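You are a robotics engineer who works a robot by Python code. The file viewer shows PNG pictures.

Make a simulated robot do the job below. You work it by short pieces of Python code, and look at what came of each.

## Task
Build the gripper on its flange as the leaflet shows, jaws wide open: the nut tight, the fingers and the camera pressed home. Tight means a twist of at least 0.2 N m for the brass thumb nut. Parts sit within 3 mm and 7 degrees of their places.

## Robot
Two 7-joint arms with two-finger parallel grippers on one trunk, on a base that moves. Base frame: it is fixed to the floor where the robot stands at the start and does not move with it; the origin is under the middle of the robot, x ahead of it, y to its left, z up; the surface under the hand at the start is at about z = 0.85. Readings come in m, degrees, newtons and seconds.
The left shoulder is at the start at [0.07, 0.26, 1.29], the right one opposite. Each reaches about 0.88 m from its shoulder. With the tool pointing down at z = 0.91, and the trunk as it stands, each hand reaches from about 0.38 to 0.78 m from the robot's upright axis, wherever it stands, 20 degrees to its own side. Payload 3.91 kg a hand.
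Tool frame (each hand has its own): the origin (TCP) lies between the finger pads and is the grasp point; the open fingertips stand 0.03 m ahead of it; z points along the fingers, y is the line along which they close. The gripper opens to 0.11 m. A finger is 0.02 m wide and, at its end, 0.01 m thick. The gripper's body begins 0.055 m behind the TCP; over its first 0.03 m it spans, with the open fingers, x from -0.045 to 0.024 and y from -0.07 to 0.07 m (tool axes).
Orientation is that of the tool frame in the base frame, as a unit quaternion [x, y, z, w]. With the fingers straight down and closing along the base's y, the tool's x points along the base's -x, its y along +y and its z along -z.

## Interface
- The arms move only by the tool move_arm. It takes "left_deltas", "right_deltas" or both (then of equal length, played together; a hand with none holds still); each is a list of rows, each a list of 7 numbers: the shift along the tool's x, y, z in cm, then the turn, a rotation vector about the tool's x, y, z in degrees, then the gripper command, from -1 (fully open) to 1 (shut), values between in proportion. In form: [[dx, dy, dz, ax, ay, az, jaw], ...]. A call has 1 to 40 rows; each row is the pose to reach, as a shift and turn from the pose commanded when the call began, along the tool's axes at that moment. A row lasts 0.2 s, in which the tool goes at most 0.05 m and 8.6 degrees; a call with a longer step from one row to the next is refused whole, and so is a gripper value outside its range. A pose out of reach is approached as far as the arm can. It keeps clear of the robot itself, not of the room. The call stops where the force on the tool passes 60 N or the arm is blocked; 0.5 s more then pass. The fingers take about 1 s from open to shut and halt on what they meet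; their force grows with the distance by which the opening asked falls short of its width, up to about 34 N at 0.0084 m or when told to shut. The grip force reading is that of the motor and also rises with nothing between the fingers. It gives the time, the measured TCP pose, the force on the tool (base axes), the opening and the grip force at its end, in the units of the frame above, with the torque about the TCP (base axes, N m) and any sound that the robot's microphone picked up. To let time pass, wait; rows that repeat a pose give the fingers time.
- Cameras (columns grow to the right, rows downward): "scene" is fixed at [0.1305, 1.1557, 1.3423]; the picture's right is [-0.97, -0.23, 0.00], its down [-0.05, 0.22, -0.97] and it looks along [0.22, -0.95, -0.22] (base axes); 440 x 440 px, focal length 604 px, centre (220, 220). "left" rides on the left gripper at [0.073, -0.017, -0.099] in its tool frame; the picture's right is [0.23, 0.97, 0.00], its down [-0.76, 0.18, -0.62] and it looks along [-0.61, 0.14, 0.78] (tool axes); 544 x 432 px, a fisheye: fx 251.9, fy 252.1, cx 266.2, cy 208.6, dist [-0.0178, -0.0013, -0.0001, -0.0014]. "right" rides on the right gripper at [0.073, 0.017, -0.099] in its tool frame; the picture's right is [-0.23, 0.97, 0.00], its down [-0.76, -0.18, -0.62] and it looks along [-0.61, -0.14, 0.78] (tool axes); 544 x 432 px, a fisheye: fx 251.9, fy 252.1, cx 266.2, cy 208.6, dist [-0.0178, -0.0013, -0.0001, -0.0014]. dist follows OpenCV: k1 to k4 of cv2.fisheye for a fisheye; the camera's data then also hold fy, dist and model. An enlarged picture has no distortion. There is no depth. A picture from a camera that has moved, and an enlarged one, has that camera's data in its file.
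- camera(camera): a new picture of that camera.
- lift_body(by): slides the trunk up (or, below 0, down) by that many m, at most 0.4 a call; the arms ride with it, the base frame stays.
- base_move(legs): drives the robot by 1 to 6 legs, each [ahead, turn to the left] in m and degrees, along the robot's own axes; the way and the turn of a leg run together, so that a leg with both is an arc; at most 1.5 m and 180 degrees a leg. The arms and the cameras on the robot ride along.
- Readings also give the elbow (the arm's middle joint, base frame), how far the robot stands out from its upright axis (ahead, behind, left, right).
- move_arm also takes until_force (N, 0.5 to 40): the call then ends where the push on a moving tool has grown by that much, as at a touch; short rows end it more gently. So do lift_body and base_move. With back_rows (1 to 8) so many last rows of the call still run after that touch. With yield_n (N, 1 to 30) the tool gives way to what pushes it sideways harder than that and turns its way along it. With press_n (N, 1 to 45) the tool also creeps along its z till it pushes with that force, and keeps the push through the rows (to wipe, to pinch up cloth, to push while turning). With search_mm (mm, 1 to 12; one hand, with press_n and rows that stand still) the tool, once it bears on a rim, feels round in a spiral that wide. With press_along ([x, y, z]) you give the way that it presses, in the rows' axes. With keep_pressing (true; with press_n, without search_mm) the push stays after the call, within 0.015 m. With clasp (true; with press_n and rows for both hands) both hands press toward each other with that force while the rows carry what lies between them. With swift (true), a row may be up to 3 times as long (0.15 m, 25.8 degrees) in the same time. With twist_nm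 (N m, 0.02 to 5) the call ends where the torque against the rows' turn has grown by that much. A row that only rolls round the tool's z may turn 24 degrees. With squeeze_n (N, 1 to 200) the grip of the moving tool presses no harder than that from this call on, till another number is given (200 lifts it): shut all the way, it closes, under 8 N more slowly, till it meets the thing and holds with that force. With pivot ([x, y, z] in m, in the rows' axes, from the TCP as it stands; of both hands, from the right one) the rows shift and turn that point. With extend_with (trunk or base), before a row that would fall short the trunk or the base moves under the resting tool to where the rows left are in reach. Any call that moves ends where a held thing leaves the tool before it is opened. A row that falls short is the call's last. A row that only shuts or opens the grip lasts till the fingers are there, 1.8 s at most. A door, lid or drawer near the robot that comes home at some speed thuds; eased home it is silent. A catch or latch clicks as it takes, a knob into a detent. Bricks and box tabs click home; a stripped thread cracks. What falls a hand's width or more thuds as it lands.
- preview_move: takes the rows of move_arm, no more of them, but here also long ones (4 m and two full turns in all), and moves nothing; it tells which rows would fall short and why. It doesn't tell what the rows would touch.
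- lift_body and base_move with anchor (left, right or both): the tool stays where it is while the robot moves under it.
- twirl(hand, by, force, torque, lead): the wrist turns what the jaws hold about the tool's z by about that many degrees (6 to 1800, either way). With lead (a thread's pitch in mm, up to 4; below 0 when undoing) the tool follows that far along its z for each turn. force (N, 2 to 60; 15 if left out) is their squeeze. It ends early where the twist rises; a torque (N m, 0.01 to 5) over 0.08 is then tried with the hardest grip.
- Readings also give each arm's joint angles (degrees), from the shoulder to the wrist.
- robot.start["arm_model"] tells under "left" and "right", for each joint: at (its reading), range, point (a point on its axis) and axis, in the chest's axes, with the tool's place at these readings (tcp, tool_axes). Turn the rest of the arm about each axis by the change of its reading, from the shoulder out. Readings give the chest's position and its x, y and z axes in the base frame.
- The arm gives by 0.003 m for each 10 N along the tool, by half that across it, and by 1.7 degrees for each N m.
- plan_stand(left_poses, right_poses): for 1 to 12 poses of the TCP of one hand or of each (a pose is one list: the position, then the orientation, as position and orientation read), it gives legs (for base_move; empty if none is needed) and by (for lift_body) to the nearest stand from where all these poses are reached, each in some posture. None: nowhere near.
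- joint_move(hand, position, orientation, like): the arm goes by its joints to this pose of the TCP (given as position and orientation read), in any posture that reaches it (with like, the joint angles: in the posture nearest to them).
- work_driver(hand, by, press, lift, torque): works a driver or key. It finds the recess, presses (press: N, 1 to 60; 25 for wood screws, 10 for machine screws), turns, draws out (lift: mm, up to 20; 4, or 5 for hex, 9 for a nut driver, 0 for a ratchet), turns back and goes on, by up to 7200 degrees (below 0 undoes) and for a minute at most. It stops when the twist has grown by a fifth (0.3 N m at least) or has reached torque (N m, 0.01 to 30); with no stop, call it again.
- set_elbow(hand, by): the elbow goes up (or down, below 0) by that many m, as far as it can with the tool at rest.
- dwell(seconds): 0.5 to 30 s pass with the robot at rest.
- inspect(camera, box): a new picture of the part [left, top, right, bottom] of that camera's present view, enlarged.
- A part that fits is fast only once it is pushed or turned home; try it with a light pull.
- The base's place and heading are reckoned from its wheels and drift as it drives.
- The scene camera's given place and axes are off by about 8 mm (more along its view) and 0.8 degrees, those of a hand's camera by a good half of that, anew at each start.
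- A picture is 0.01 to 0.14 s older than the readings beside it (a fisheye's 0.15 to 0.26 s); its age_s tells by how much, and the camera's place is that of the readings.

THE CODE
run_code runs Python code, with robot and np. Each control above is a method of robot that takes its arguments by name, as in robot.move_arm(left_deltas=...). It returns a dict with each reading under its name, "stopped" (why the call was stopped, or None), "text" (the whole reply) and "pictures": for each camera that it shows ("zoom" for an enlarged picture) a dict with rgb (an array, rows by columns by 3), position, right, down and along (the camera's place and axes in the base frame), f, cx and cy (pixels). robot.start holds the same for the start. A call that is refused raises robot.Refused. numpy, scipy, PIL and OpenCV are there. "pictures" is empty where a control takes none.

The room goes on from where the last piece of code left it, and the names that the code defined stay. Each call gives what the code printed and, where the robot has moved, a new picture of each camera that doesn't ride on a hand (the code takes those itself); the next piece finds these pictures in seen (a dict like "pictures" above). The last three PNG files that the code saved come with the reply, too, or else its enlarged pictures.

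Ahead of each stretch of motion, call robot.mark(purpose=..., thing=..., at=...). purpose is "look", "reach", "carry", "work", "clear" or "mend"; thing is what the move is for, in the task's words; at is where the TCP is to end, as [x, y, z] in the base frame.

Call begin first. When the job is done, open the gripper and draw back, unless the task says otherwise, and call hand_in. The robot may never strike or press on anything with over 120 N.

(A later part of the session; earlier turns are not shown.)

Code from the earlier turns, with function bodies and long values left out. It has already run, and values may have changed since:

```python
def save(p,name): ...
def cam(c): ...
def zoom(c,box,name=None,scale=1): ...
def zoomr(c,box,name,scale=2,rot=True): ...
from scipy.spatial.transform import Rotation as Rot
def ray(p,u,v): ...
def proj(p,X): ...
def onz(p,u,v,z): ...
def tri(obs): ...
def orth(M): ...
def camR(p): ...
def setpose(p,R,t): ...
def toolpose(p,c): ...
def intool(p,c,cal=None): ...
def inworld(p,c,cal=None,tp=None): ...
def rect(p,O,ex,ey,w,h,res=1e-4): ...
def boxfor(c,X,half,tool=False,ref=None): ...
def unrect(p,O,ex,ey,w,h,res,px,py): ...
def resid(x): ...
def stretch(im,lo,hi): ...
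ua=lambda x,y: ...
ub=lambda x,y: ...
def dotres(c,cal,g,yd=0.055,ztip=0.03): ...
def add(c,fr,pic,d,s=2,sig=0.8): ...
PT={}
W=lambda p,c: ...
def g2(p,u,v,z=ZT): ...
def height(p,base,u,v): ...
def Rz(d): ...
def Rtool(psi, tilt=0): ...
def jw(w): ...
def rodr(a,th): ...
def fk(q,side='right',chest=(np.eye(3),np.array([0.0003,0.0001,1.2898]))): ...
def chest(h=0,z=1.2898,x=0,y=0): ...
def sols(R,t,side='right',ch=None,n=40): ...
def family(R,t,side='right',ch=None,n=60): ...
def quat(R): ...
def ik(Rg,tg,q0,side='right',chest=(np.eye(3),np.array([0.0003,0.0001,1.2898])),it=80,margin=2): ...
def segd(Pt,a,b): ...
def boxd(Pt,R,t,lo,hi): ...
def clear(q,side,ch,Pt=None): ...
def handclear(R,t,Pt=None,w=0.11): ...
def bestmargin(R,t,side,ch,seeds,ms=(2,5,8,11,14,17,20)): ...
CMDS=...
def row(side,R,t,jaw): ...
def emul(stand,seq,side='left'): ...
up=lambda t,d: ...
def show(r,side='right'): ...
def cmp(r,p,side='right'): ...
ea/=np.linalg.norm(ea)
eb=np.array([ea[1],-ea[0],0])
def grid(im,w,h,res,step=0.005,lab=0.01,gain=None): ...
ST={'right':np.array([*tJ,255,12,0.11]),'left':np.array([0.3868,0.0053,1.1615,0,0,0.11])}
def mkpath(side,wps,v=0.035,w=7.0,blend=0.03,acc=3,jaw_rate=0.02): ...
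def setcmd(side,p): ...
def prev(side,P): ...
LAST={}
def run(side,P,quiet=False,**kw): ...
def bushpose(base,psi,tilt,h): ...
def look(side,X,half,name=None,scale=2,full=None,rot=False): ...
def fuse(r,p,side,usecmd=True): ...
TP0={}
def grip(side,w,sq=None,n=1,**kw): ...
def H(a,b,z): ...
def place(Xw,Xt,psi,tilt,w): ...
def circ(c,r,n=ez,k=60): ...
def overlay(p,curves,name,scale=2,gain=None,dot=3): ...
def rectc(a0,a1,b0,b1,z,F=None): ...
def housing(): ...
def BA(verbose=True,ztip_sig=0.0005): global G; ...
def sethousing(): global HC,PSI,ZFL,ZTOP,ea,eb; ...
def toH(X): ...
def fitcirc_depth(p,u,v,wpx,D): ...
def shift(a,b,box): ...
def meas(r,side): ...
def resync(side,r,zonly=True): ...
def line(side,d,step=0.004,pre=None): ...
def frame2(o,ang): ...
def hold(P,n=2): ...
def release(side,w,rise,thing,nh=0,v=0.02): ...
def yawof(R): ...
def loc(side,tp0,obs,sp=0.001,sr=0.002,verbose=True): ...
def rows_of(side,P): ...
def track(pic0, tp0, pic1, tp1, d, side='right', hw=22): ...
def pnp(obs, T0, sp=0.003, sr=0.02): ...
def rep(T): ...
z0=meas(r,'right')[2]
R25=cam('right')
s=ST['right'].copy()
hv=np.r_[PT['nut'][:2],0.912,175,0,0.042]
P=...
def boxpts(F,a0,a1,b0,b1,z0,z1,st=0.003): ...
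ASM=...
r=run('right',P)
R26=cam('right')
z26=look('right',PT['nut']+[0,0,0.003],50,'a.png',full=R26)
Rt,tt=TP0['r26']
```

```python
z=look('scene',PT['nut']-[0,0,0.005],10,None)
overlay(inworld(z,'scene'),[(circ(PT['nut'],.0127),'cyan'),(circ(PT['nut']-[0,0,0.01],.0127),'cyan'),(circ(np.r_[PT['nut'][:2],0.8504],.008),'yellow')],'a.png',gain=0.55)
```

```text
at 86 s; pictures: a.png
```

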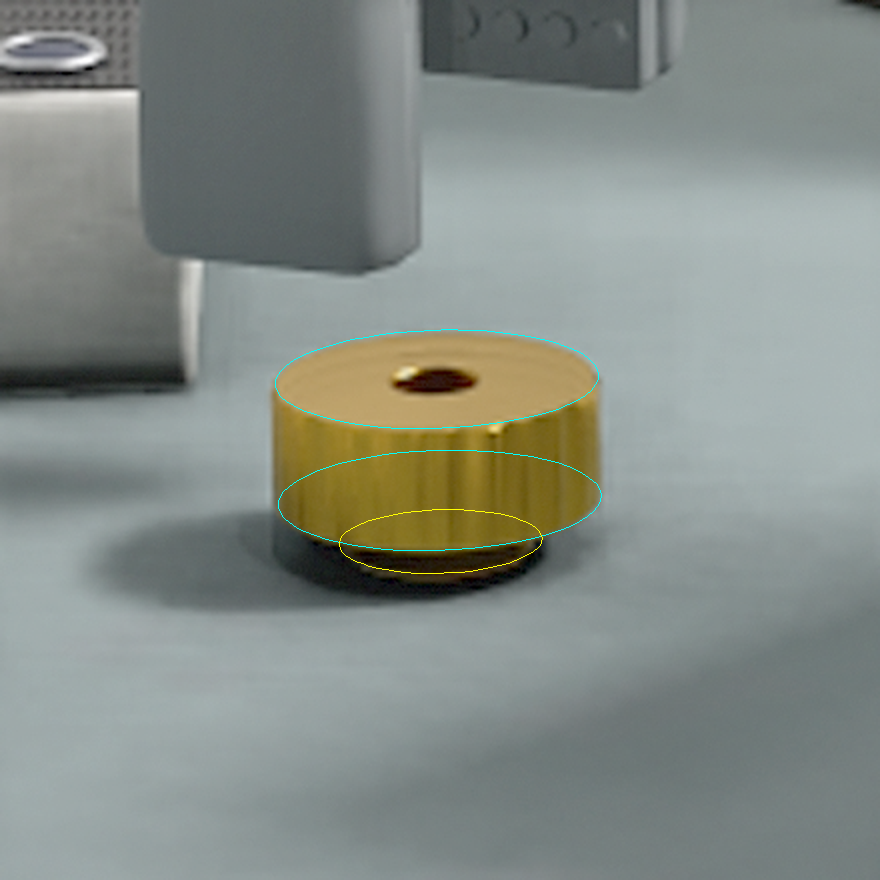

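```python
g=ST['right'].copy(); g[:3]+=0.00045*Rt[:,1]-0.00045*Rt[:,0]; g[2]=ST['right'][2]+0.8855-tt[2]; g[5]=0.036
r=run('right',mkpath('right',[g],v=0.012,acc=2),quiet=True)
r=grip('right',0.0,22,n=2)
R27=cam('right'); cmp(r,R27); TP0['r27']=fuse(r,R27,'right',False)
z27=look('right',PT['nut'],50,None,full=R27)
Rt,tt=TP0['r27']
grid(rect(inworld(z27,'right',None,TP0['r27']),np.r_[tt[:2],PT['nut'][2]],Rt[:,1],-Rt[:,0],0.04,0.04,5e-5),0.04,0.04,5e-5,0.001,0.005,gain=0.7).save('b.png'); print(tt)
```

```text
stopped: None | clock 88.1
  position [0.595, -0.2415, 0.8857];  orientation [0.999, -0.046, 0.003, -0.003];  contact_force [0.2, 0.8, 0.3];  ft_torque [0.01, 0.0, 0.03];  gripper_width 0.025;  finger_force 19.8;  joint angles [87.8, 18.6, -128.1, 71.0, -51.7, 9.6, -28.2];
  chest [-0.0003, -0.0011, 1.3211]
  extra {'left_mean force': [-0.02, -0.15, 0.11], 'right_mean force': [0.19, -0.14, -0.03], "right joints allow a turn about the tool's z of": [220.0, -150.0]}
read dt mm [ 1.82 -0.16  0.8 ] dR deg [ 0.33 -0.36 -0.27]
pic dt mm [ 1.88 -0.65 -0.44] dR deg [ 0.25 -0.28 -0.26]
fk dt mm [ 1.4  -0.34  1.73] dR deg [ 0.32 -0.4  -0.25]
[ 0.5948 -0.2417  0.8859]
at 88 s; pictures: scene, b.png
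```

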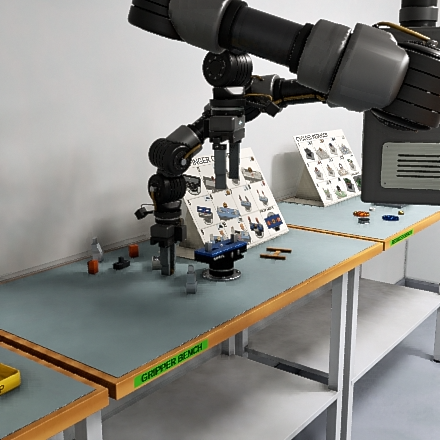

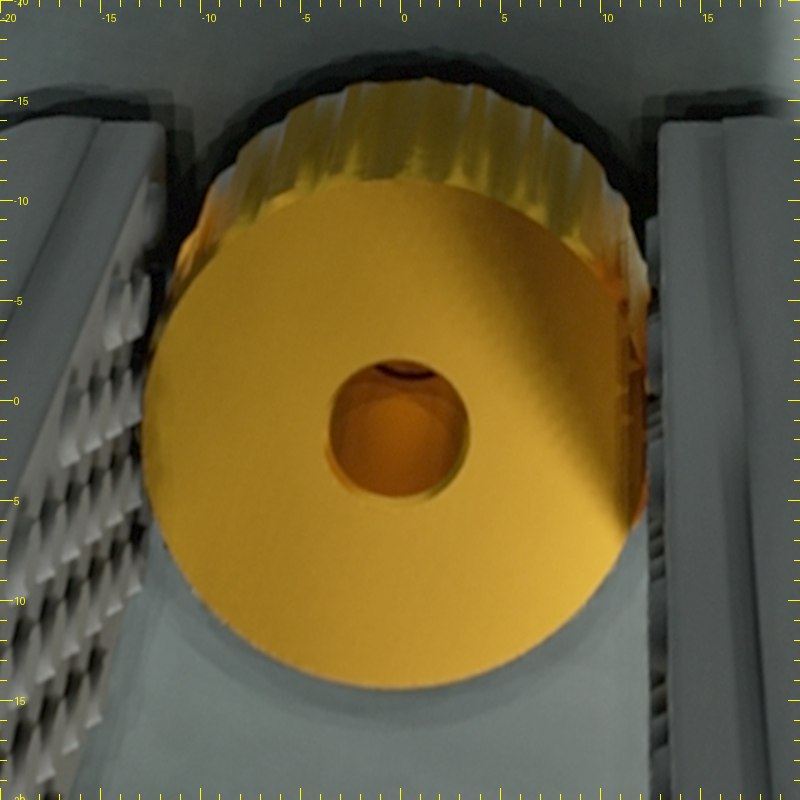

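```python
nut_top=np.array([-0.0013,-0.0001,0.0218])
s=ST['right'].copy()
hov=place(H(0,0,0.9316+0.0035+0.0138),nut_top,300,0,0); hov[:2]-=[0.001,0]
w1=s.copy(); w1[2]=0.985; w1[3]+=25
w2=hov.copy(); w2[2]=1.0; w2[3]-=8
P=hold(mkpath('right',[w1,w2,hov],blend=[0.04,0.02],v=0.024,w=8.2,acc=3),3)
print(len(P),prev('right',P),min(handclear(Rtool(p[3],p[4]),p[:3],w=0.026) for p in P),min(handclear(Rtool(p[3],p[4]),p[:3],ASM,w=0.026) for p in P))
robot.mark(purpose='carry',thing='brass thumb nut',at=[float(x) for x in hov[:3]-[0,0,0.005]])
r=run('right',P)
R28=cam('right'); cmp(r,R28); TP0['r28']=fuse(r,R28,'right',False); save(R28,'c.png')
z28=look('right',H(0.005,-0.01,0.93),90,'a.png',full=R28)
zs28=look('scene',H(0,0,0.935),18,'b.png')
```

```text
22 every row is in reach 0.0700068943228547 0.010883206701326913
stopped: None | clock 92.8
  position [0.4624, -0.2665, 0.97];  orientation [0.502, 0.865, 0.003, 0.002];  contact_force [-0.6, 0.7, -0.7];  ft_torque [0.0, 0.0, 0.0];  gripper_width 0.025;  finger_force 19.6;  joint angles [98.4, 35.6, -123.0, 113.4, -61.3, -4.7, -135.1];
  chest [-0.0001, -0.0014, 1.3209]
  extra {'left_mean force': [-0.12, 0.02, 0.26], 'right_mean force': [0.03, -0.05, -0.25], "right joints allow a turn about the tool's z of": [310.0, -40.0]}
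read dt mm [ 0.43  0.13 -0.7 ] dR deg [ 0.18 -0.37 -0.26]
pic dt mm [ 0.41  0.64 -0.33] dR deg [ 0.12 -0.32 -0.09]
fk dt mm [ 0.44 -1.03  0.37] dR deg [ 0.08 -0.33 -0.23]
at 93 s; pictures: scene, c.png, a.png, b.png
```

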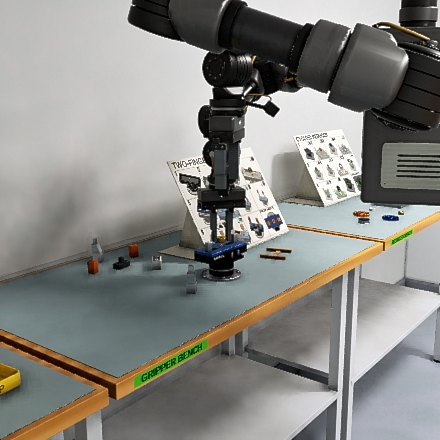

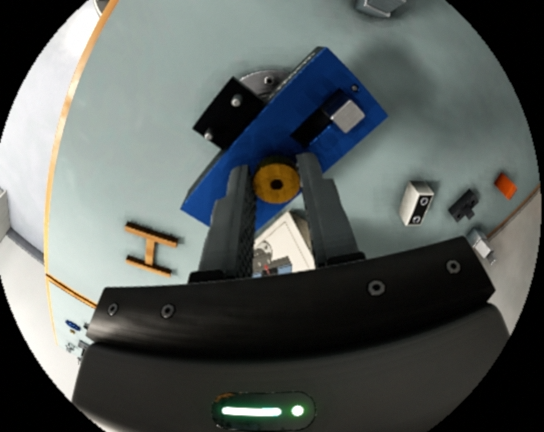

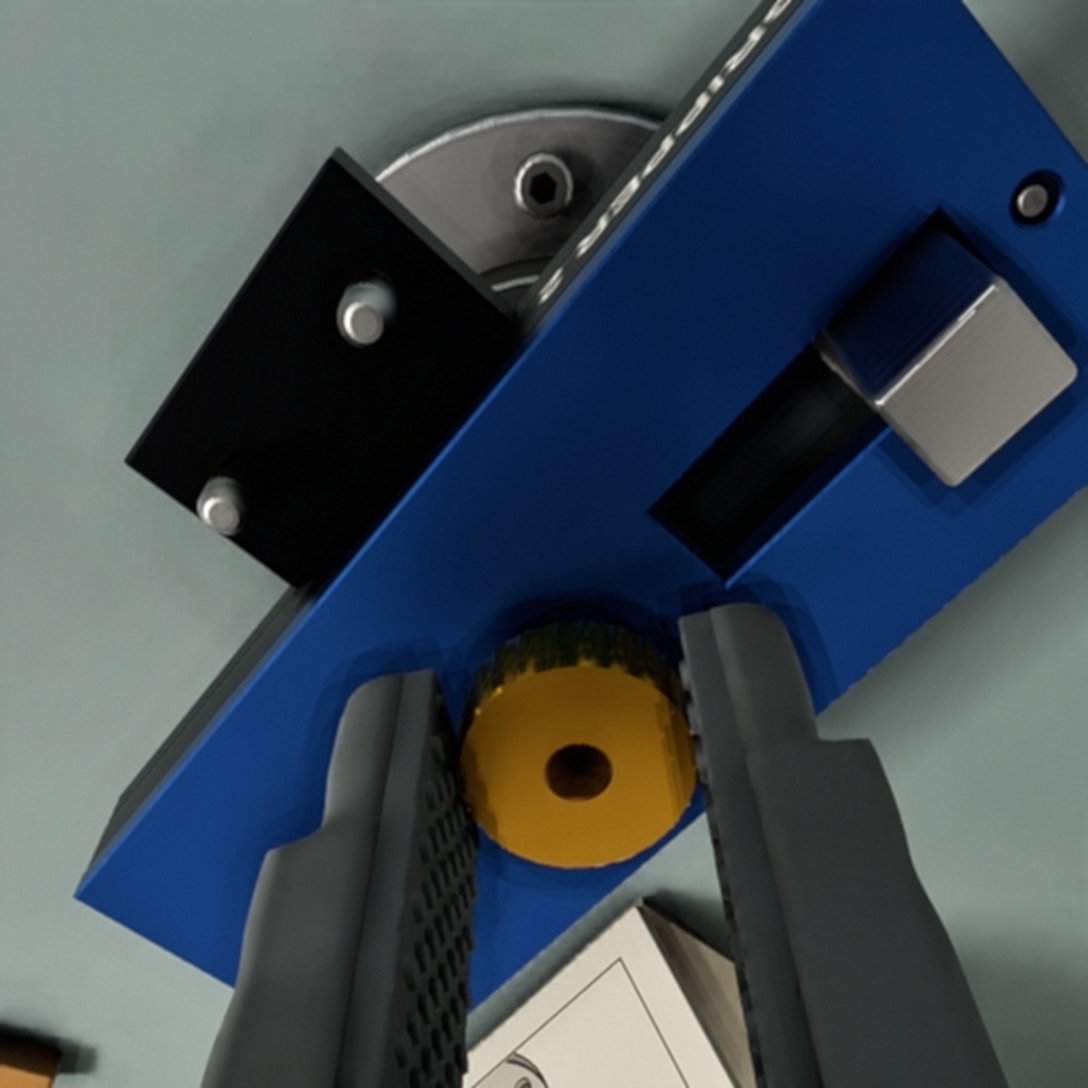

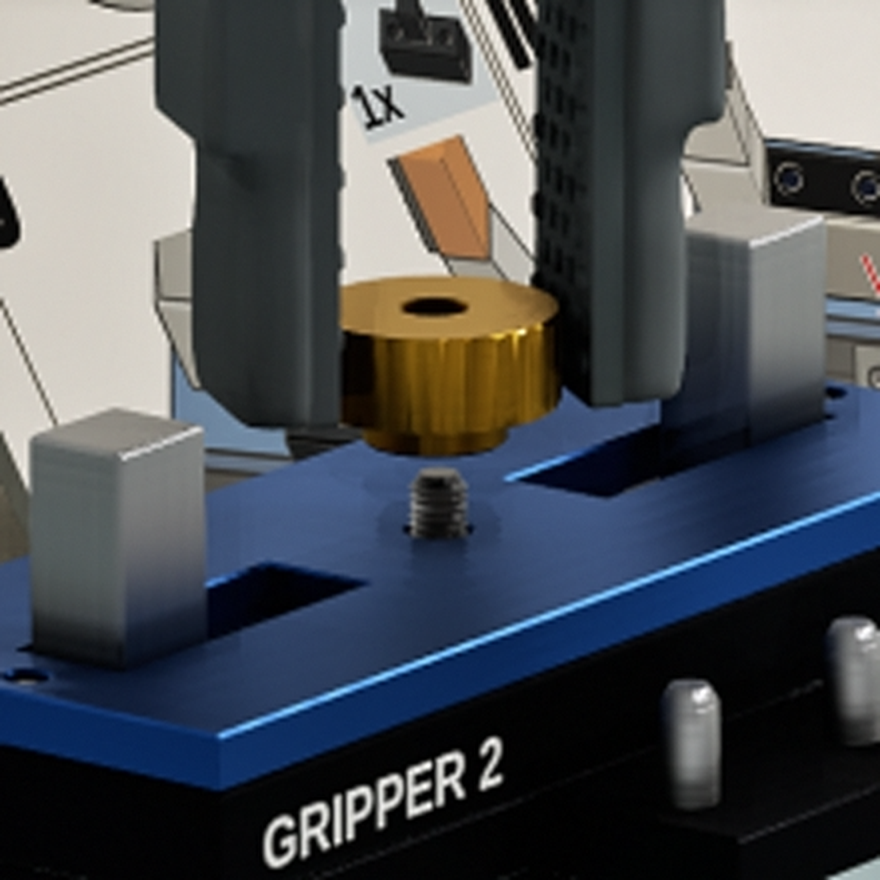

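```python
tp=loc('right',TP0['r28'],[(z28,dict(cpL=(362,323),cpR=(218,513),pinL=(1031,201)))])
p=inworld(z28,'right',None,tp); ps=inworld(zs28,'scene')
X,e=tri([(p,579/2,772/2),(ps,435/2,306/2)]); print(np.round(toH(X)*1000,2),e,tp[0].T@(X-tp[1])*1000, proj(ps,PT['stud'])*2, (tp[1]-CMDS['right']['t'])*1000)
print('post L',[np.round(toH(onz(p,u/2,v/2,0.9482))*1000,1) for u,v in[(999,277),(1081,372),(953,489),(874,403)]])
overlay(ps,[(circ(X,.0127),'cyan'),(circ(X-[0,0,0.01],.0128),'cyan'),(circ(X-[0,0,0.014],.0085),'cyan'),(circ(PT['stud'],.002),'lime')],'a.png',gain=0.7)
```

```text
loc corr [ 0.71  0.93  0.07 -0.03  0.03  1.12] res [-0.2 -0.2  0.5  0.7 -0.  -0.5]
[  0.82   0.06 949.3 ] [np.float64(8.07560217888745e-05), np.float64(8.075602178873435e-05)] [-1.2866  0.0533 21.3928] [[439.7734 471.6438]] [ 1.1431  0.5878 -0.0056]
post L [array([ 59.4,  -6.2, 948.2]), array([ 59.5,   5.5, 948.2]), array([ 45.8,   5.6, 948.2]), array([ 46. ,  -6. , 948.2])]
at 93 s; pictures: a.png
```

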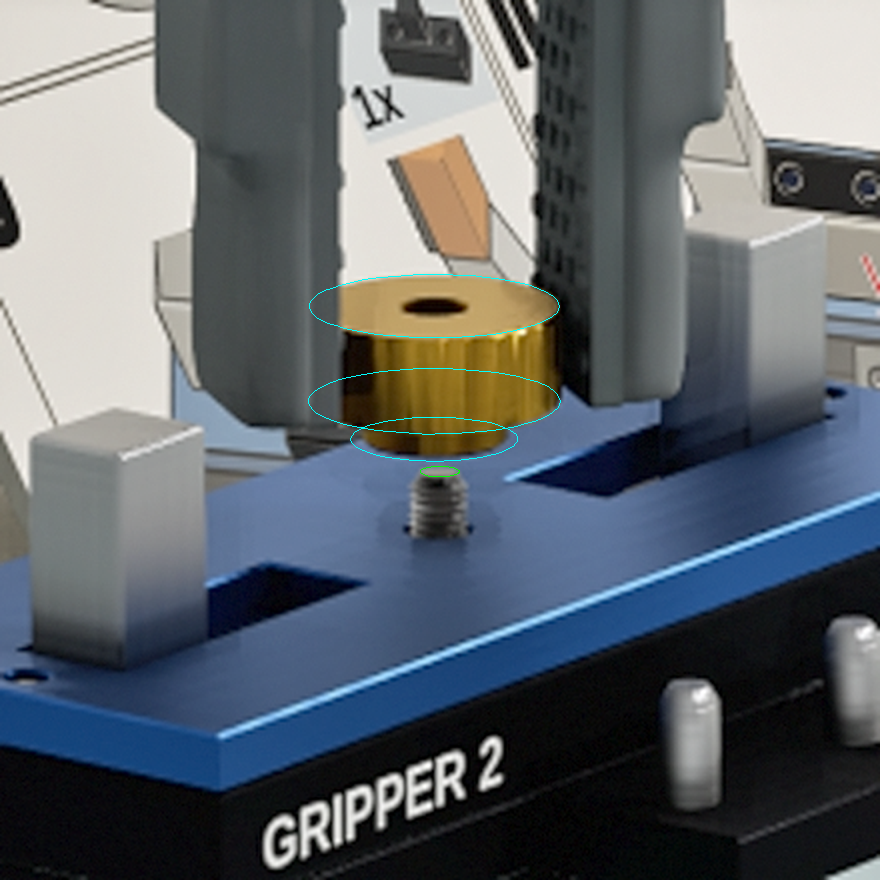

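```python
z0=meas(r,'right')[2]
P=line('right',[0,0,-0.0075],0.0015,pre=np.r_[-0.00005*eb-0.0008*ea+[0,0,-0.001],0])
P=np.vstack([P[:1],P])
r=run('right',P,until_force=3)
print('went',(meas(r,'right')[2]-z0)*1000)
if r['stopped']: resync('right',r)
zs29=look('scene',H(0,0,0.935),18,None); ps=inworld(zs29,'scene')
def nutov(pic,z,name): 
    X=H(0,0,z); overlay(inworld(pic,'scene'),[(circ(X,.0127),'cyan'),(circ(X-[0,0,0.01],.0128),'cyan'),(circ(X-[0,0,0.0137],.0075),'cyan')],name,gain=0.7)
nutov(zs29,0.9493+(meas(r,'right')[2]-z0),'a.png')
```

```text
STOPPED stopped in row 6 (right hand): the force on the tool changed by as much as was asked; the commanded pose now lies on the row's line, as far along as the tool got
stopped: stopped in row 6 (right hand): the force on the tool changed by as much as was asked; the commanded pose now lies on the row's line, as far along as the tool got | clock 94.5
  position [0.4621, -0.2675, 0.9657];  orientation [0.502, 0.865, 0.003, 0.002];  contact_force [0.4, 0.1, 0.8];  ft_torque [0.02, 0.03, 0.03];  gripper_width 0.025;  finger_force 19.8;  joint angles [97.8, 35.6, -123.1, 113.0, -61.0, -5.1, -135.5];
  chest [-0.0004, -0.0011, 1.3209]
  extra {"right joints allow a turn about the tool's z of": [310.0, -40.0], 'stopped in row 6 (right hand)': "the force on the tool changed by as much as was asked; the commanded pose now lies on the row's line, as far along as the tool got"}
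went -4.32924690651193
at 94 s; pictures: scene, a.png
```

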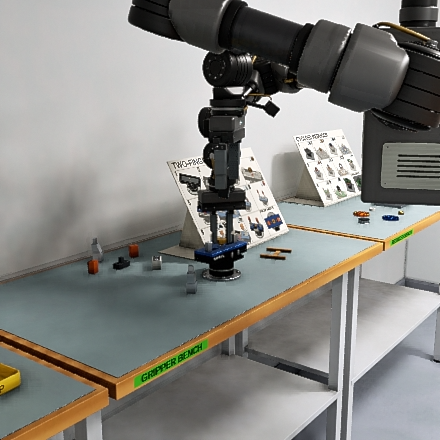

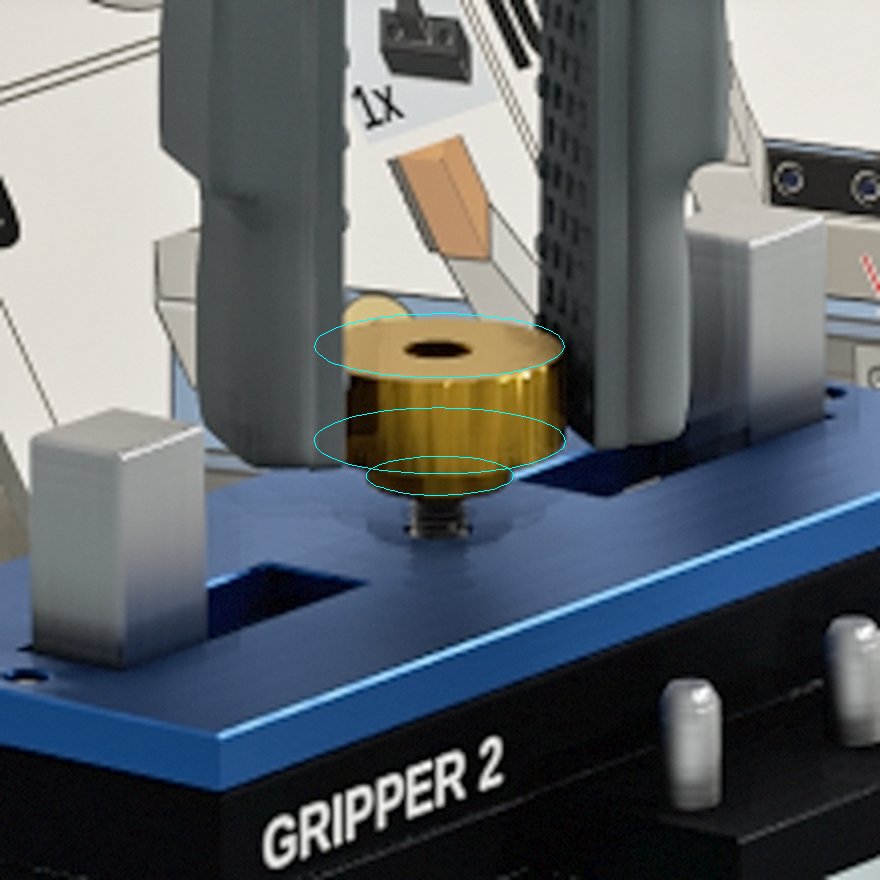

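```python
robot.mark(purpose='work',thing='brass thumb nut',at=[float(x) for x in H(0,0,0.9605)])
z0=meas(r,'right')[2]
angs=np.cumsum([3,6]+[8.4]*31+[6,3]); 
rows=[[0,0,0,0,0,float(a),1.0] for a in angs]; print(angs[-1])
try:
    r=robot.move_arm(right_deltas=rows,pivot=[-0.0013,0.0,0.0],press_n=4,twist_nm=0.15); show(r)
    print('went',(meas(r,'right')[2]-z0)*1000, yawof(Rot.from_quat(r['right_orientation']).as_matrix()))
    zs30=look('scene',H(0,0,0.935),18,None); nutov(zs30,0.9447,'a.png')
except robot.Refused as e: print('refused',e)
```

```text
278.4000000000001
stopped: None | clock 101.9
  position [0.4623, -0.2687, 0.9654];  orientation [-0.184, 0.983, 0.0, 0.007];  contact_force [2.1, 0.5, 2.4];  ft_torque [0.03, -0.02, 0.01];  gripper_width 0.0248;  finger_force 19.1;  joint angles [81.4, 40.4, -96.2, 111.6, -81.2, -11.1, 139.4];
  chest [-0.0004, -0.001, 1.3209]
  extra {"right joints allow a turn about the tool's z of": [30.0, -310.0]}
went -0.8169812929414988 21.205131931394337
at 102 s; pictures: scene, a.png
```

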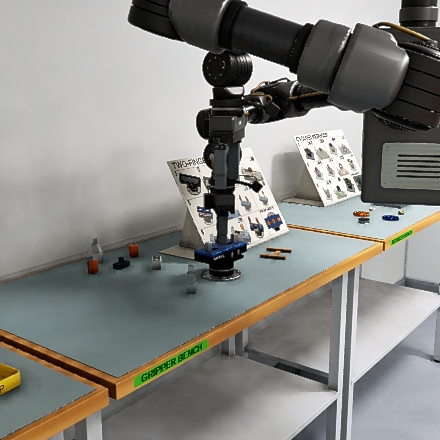

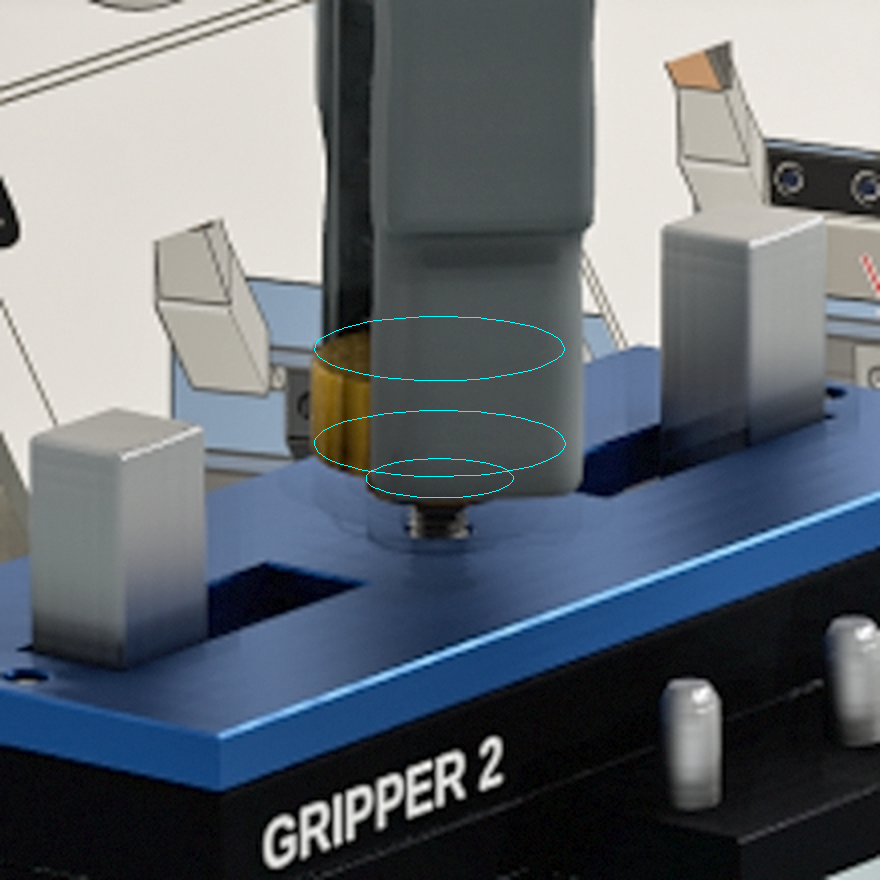

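```python
R30=cam('right'); TP0['r30']=fuse(r,R30,'right',False)
z30=look('right',H(-0.005,-0.01,0.93),90,'a.png',full=R30)
Rt,tt=TP0['r30']; print(toH(tt)*1000)
```

```text
[ -1.9802  -1.1855 965.1366]
at 102 s; pictures: a.png
```

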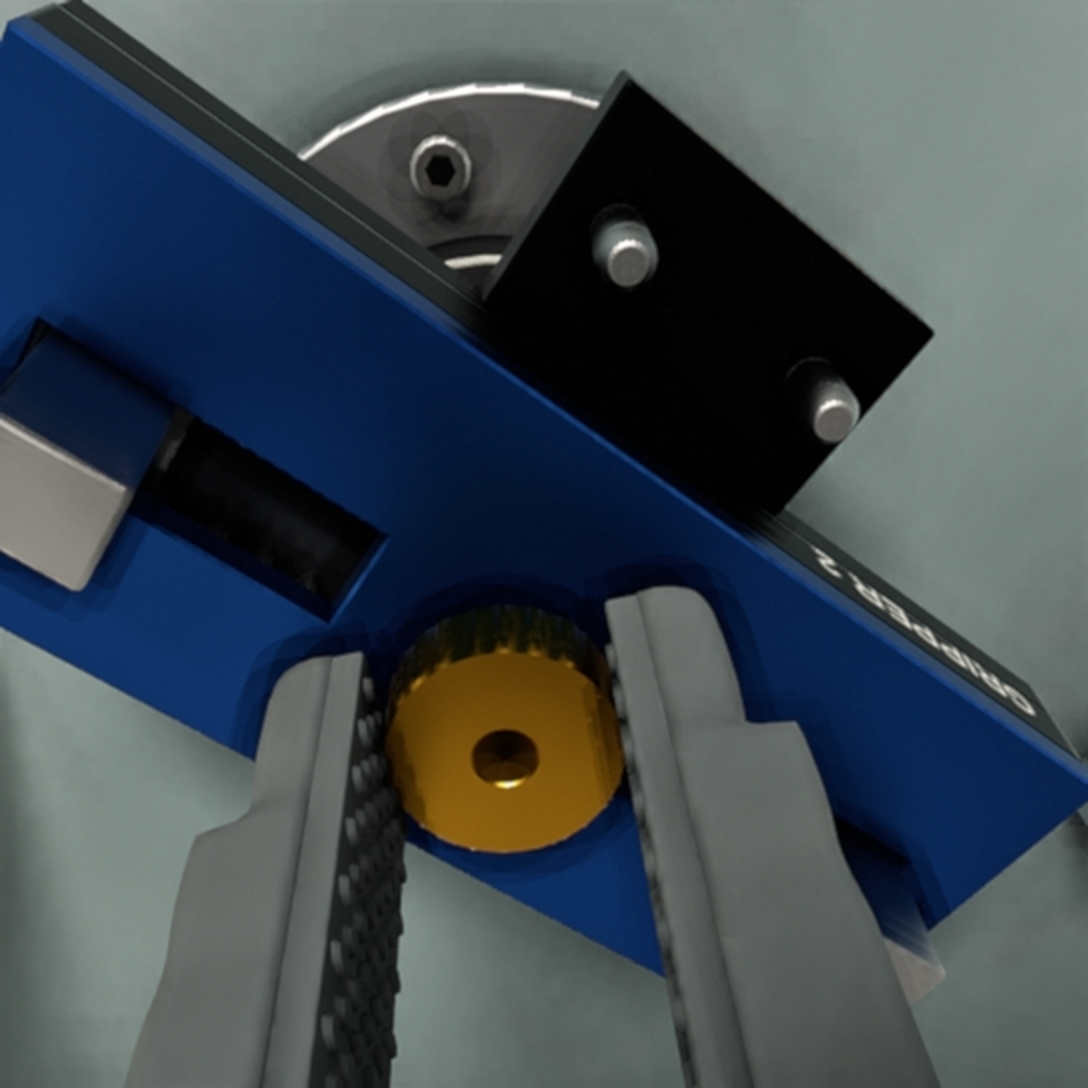

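```python
tp=loc('right',TP0['r30'],[(z30,dict(cpR=(628,262),cpL=(834,419)))],sp=0.0006)
Rt,tt=tp; p=inworld(z30,'right',None,tp)
X=onz(p,505/2,759/2,0.9437); print('nut',toH(X)*1000,'tool at nut',toH(tt+Rt@[0,0,0.025])*1000)
dxy=H(0,0,0)-(tt+Rt@[0,0,0.025]); dxy[2]=0; dxy[0]+=0.0003; print(dxy)
setcmd('right',np.r_[tt[0]-0.0008,tt[1],tt[2]-0.0007,21.6,0,0.0])
s0=ST['right'].copy(); s0[5]=0.034
s1=s0.copy(); s1[:3]+=dxy; s1[2]+=0.0003
r=run('right',np.array([s0,s1]),quiet=True)
P=[]
for a in np.cumsum([8,16]+[23]*8+[16,8]):
    q=s1.copy(); q[3]+=a; P.append(q)
r=run('right',hold(np.array(P),1))
R31=cam('right'); TP0['r31']=fuse(r,R31,'right',False); cmp(r,R31)
z31=look('right',H(0.01,-0.012,0.93),100,'a.png',full=R31)
zs31=look('scene',H(0,0,0.935),18,None); nutov(zs31,0.9437,'b.png')
```

```text
loc corr [ 0.22 -0.04 -0.04 -0.2  -0.06  0.97] res [-0.7  1.4  0.7 -1.4]
nut [ -0.6472   0.5532 943.7   ] tool at nut [ -1.7828  -0.668  940.0944]
[0.0016 0.0013 0.    ]
stopped: None | clock 105.7
  position [0.4638, -0.2662, 0.9629];  orientation [0.8, 0.6, 0.005, 0.0];  contact_force [-0.9, -0.5, -0.3];  ft_torque [-0.01, 0.03, 0.03];  gripper_width 0.0339;  finger_force 0.1;  joint angles [96.7, 36.5, -120.8, 112.9, -62.6, -5.5, -90.0];
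  chest [0.0005, -0.0011, 1.3168]
  extra {"right joints allow a turn about the tool's z of": [260.0, -80.0]}
read dt mm [ 1.1   1.61 -1.79] dR deg [ 0.34 -0.46  0.14]
pic dt mm [ 1.23  0.66 -1.19] dR deg [ 0.48 -0.57  0.16]
fk dt mm [ 1.67 -0.32 -0.69] dR deg [ 0.39 -0.57  0.07]
at 106 s; pictures: scene, a.png, b.png
```

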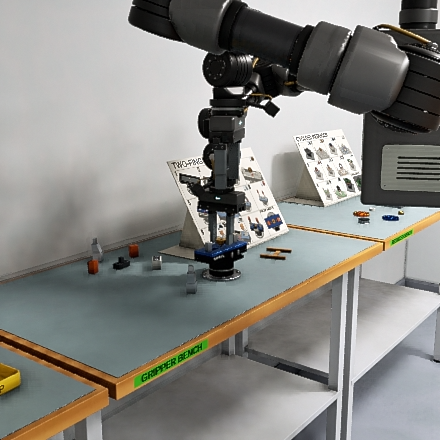

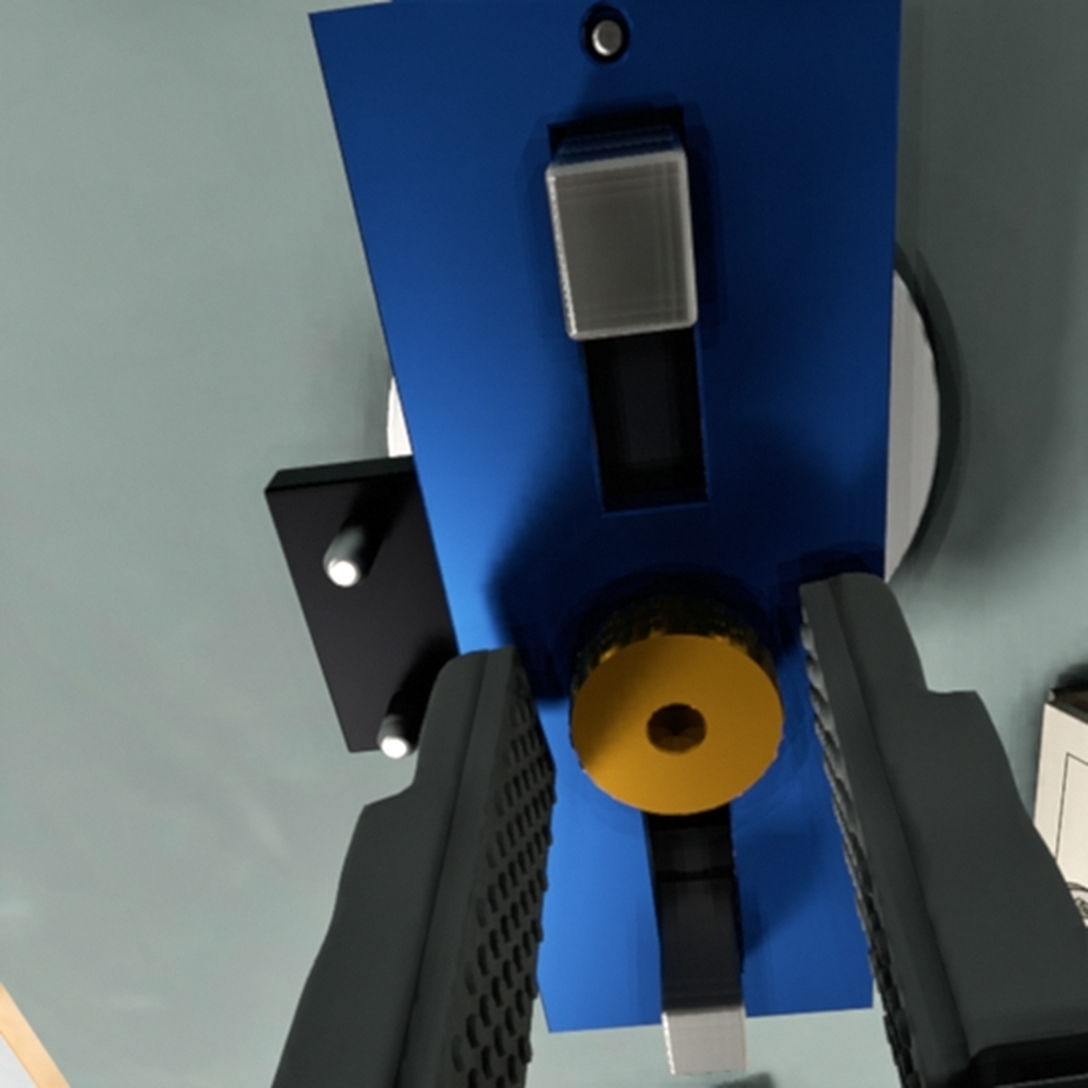

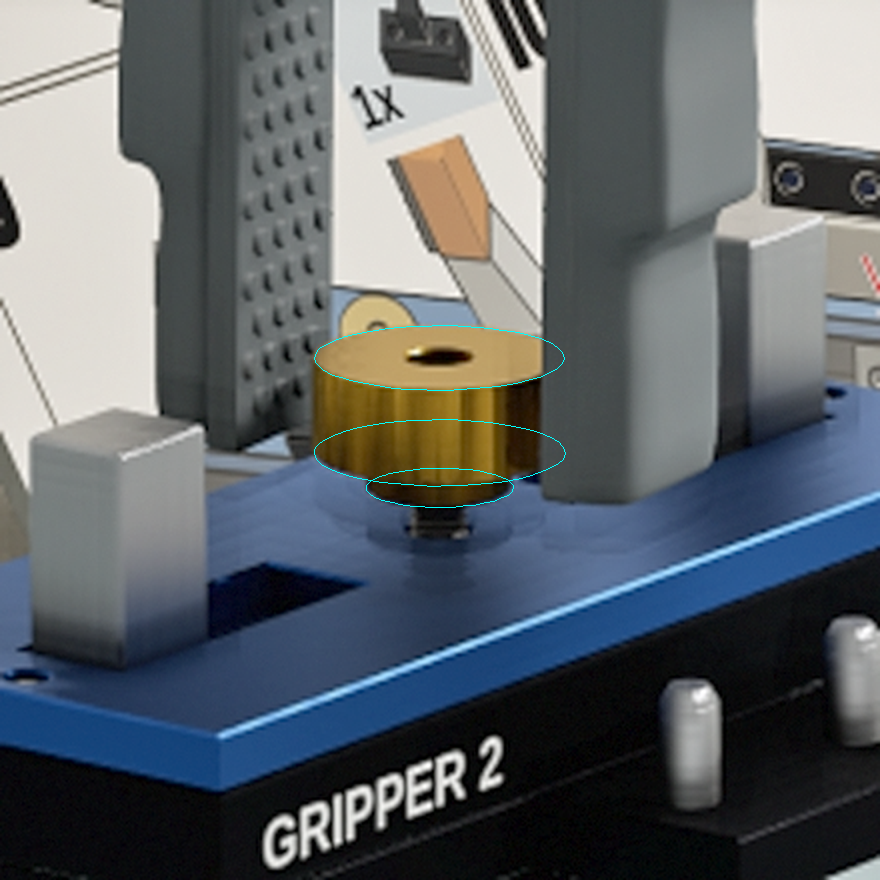

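```python
tp=loc('right',TP0['r31'],[(z31,dict(cpL=(342,571),cpR=(394,745),pinL=(606,37)))])
Rt,tt=tp; p=inworld(z31,'right',None,tp)
X,e=tri([(p,677/2,729/2),(inworld(zs31,'scene'),440/2,356/2)]); print('nut',toH(X)*1000,e,'tool at nut',toH(tt+Rt@[0,0,0.025])*1000)
print('post L',[np.round(toH(onz(p,u/2,v/2,0.9482))*1000,1) for u,v in[(544,166),(686,146),(699,324),(568,342)]])
```

```text
loc corr [-0.09 -0.29  0.17  0.24  0.31 -7.95] res [-1.8 -1.8 -3.6 -0.4  3.7  1.6]
nut [ -0.4817   0.7485 943.4892] [np.float64(0.0003773206605885639), np.float64(0.00037732066058846343)] tool at nut [  0.5765   0.5345 938.7602]
post L [array([ 59.8,  -6.3, 948.2]), array([ 60.1,   5.7, 948.2]), array([ 46.2,   6. , 948.2]), array([ 45.8,  -6.1, 948.2])]
at 106 s; pictures: none, as the robot has not moved
```

```python
tp=loc('right',TP0['r31'],[(z31,dict(cpL=(342,571),cpR=(394,745),pinL=(606,37)))],sr=np.array([0.002,0.002,0.03]))
Rt,tt=tp; p=inworld(z31,'right',None,tp)
X,e=tri([(p,677/2,729/2),(inworld(zs31,'scene'),440/2,356/2)]); print('nut',toH(X)*1000,e,'tool at nut',toH(tt+Rt@[0,0,0.025])*1000)
print('post L',[np.round(toH(onz(p,u/2,v/2,0.9482))*1000,1) for u,v in[(544,166),(686,146),(699,324),(568,342)]])
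```

```text
loc corr [ -0.69  -0.31   0.34  -0.11   0.2  -25.26] res [ 0.1 -0.4 -0.2  0.4  0.   0.1]
nut [ -0.4726   0.3973 943.6816] [np.float64(7.462078462869174e-05), np.float64(7.462078462889598e-05)] tool at nut [  0.305   -0.0021 938.9293]
post L [array([ 59.6,  -5.8, 948.2]), array([ 59.7,   6.2, 948.2]), array([ 45.8,   6.3, 948.2]), array([ 45.6,  -5.8, 948.2])]
at 106 s; pictures: none, as the robot has not moved
```

```python
r=robot.twirl(hand='right',by=1800,force=18,torque=0.3,lead=1.0); LAST['right']=r
show(r); print(r['text'][:600])
zs32=look('scene',H(0,0,0.935),18,None); nutov(zs32,0.9393,'b.png')
```

```text
stopped: None | clock 165.5
  position [0.4629, -0.2667, 0.9612];  orientation [-0.116, 0.993, -0.003, -0.003];  contact_force [-0.5, -0.2, -0.5];  ft_torque [0.02, -0.02, 0.02];  gripper_width 0.0386;  finger_force 0.0;  joint angles [78.9, 39.7, -92.2, 110.0, -84.7, -11.1, 146.6];
  chest [0.0005, -0.0011, 1.3168]
  extra {'left_mean force': [0.01, -0.04, -0.24], 'right_mean force': [-0.48, 0.27, -0.49], 'fingers rolled': 1140.0, 'strokes': 7}
clock: 165.5
left_position: [0.3872, 0.0046, 1.1613]
left_orientation: [0.0, 1.0, 0.001, -0.001]
left_contact_force: [-0.4, -0.3, 0.2]
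left_mean force: [0.01, -0.04, -0.24]
left_ft_torque: [-0.04, 0.0, -0.03]
left_gripper_width: 0.1098
left_finger_force: 0.0
left_joint angles: [109.3, 1.7, -88.8, 115.3, -83.0, 18.2, -155.1]
left_elbow: [0.4289, 0.2414, 1.4429]
right_position: [0.4629, -0.2667, 0.9612]
right_orientation: [-0.116, 0.993, -0.003, -0.003]
right_contact_force: [-0.5, -0.2, -0.5]
right_mean force: [-0.48, 0.27, -0.49]
right_ft_torque: [0.02, -0.02, 0.02]
right_gripper_width: 0.0386
at 166 s; pictures: scene, b.png
```

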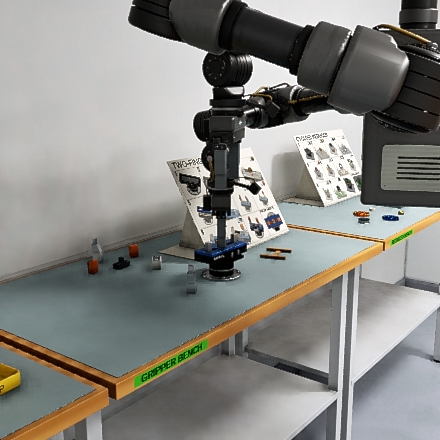

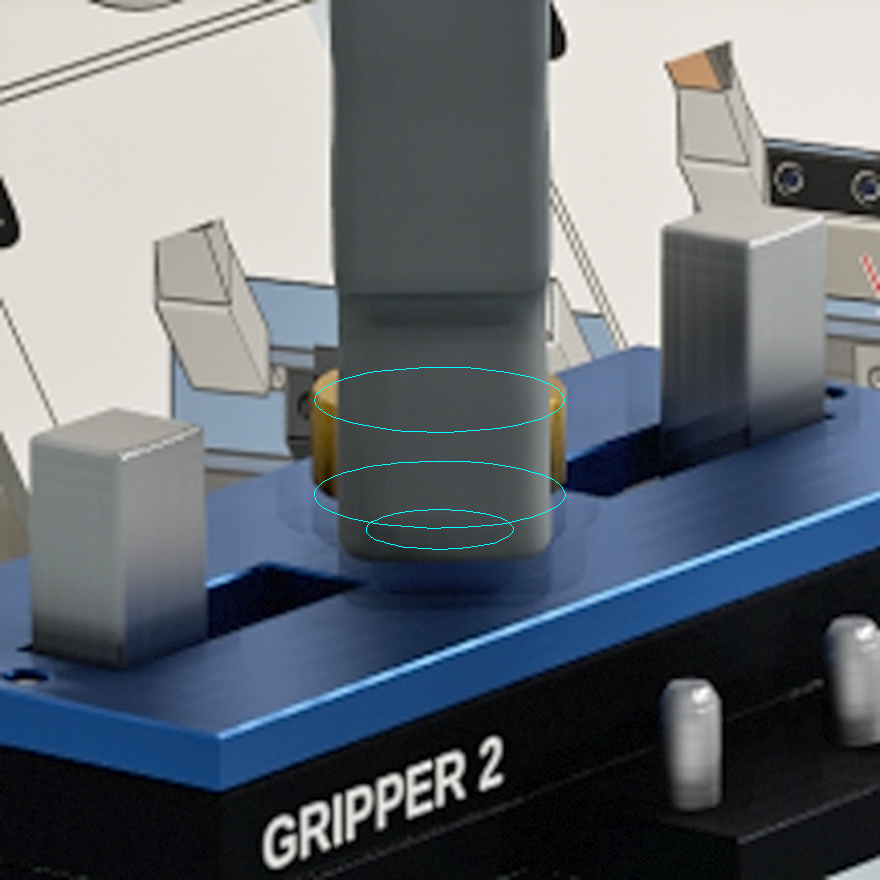

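```python
print(r['text'][-400:])
r=robot.twirl(hand='right',by=900,force=18,torque=0.3,lead=1.0); LAST['right']=r
show(r); print(r['text'][-500:])
zs33=look('scene',H(0,0,0.935),18,None); nutov(zs33,0.9393,'b.png')
```

```text
e: 0.0
right_joint angles: [78.9, 39.7, -92.2, 110.0, -84.7, -11.1, 146.6]
right_elbow: [0.3748, -0.4789, 1.2577]
trunk travel left (down, up): [-0.827, 0.113]
robot x, y, heading: [-0.0038, -0.0022, -0.3]
stands out: [0.537, 0.284, 0.323, 0.544]
chest position: [0.0005, -0.0011, 1.3168]
chest axes: [[1.0, 0.0, -0.0002], [0.0, 1.0, 0.0001], [0.0002, -0.0001, 1.0]]
fingers rolled: 1140.0
strokes: 7
stopped: the twist at the wrist rose to the torque asked for | clock 232.6
  position [0.4627, -0.2678, 0.9582];  orientation [0.899, -0.439, 0.004, 0.009];  contact_force [-0.3, -0.4, -0.3];  ft_torque [0.0, -0.02, -0.02];  gripper_width 0.0383;  finger_force 0.0;  joint angles [79.2, 39.3, -93.4, 109.8, -84.2, -11.8, 32.2];
  chest [0.0005, -0.0011, 1.3168]
  extra {'left_mean force': [-0.01, 0.01, 0.13], 'right_mean force': [-0.01, 0.13, 0.02], 'fingers rolled': 774.0, 'strokes': 7}
ht_gripper_width: 0.0383
right_finger_force: 0.0
right_joint angles: [79.2, 39.3, -93.4, 109.8, -84.2, -11.8, 32.2]
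right_elbow: [0.378, -0.4738, 1.2559]
trunk travel left (down, up): [-0.827, 0.113]
robot x, y, heading: [-0.0038, -0.0022, -0.3]
stands out: [0.537, 0.284, 0.323, 0.542]
chest position: [0.0005, -0.0011, 1.3168]
chest axes: [[1.0, 0.0, -0.0002], [0.0, 1.0, 0.0001], [0.0002, -0.0001, 1.0]]
fingers rolled: 774.0
strokes: 7
stopped: the twist at the wrist rose to the torque asked for
at 233 s; pictures: scene, b.png
```

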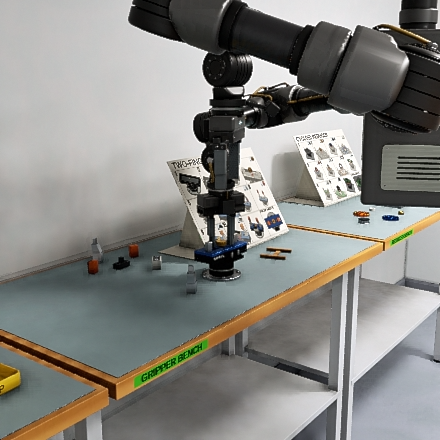

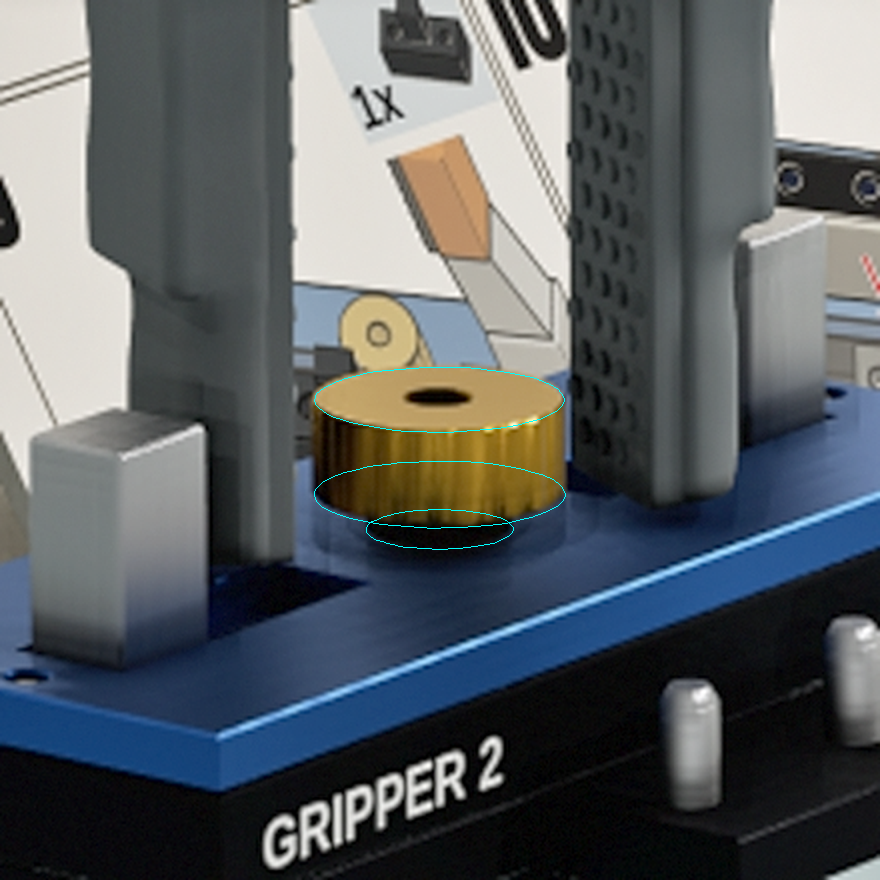

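```python
R33=cam('right'); TP0['r33']=fuse(r,R33,'right',False); save(R33,'d.png')
fA0=np.r_[PT['fAtop'][:2],0.885]
z33=look('right',fA0,45,'a.png',full=R33)
zsA=look('scene',fA0,20,'b.png')
L33=cam('left'); zlA=look('left',fA0,36,'c.png',full=L33)
print(yawof(TP0['r33'][0]))
```

```text
128.02195661850567
at 233 s; pictures: a.png, b.png, c.png
```

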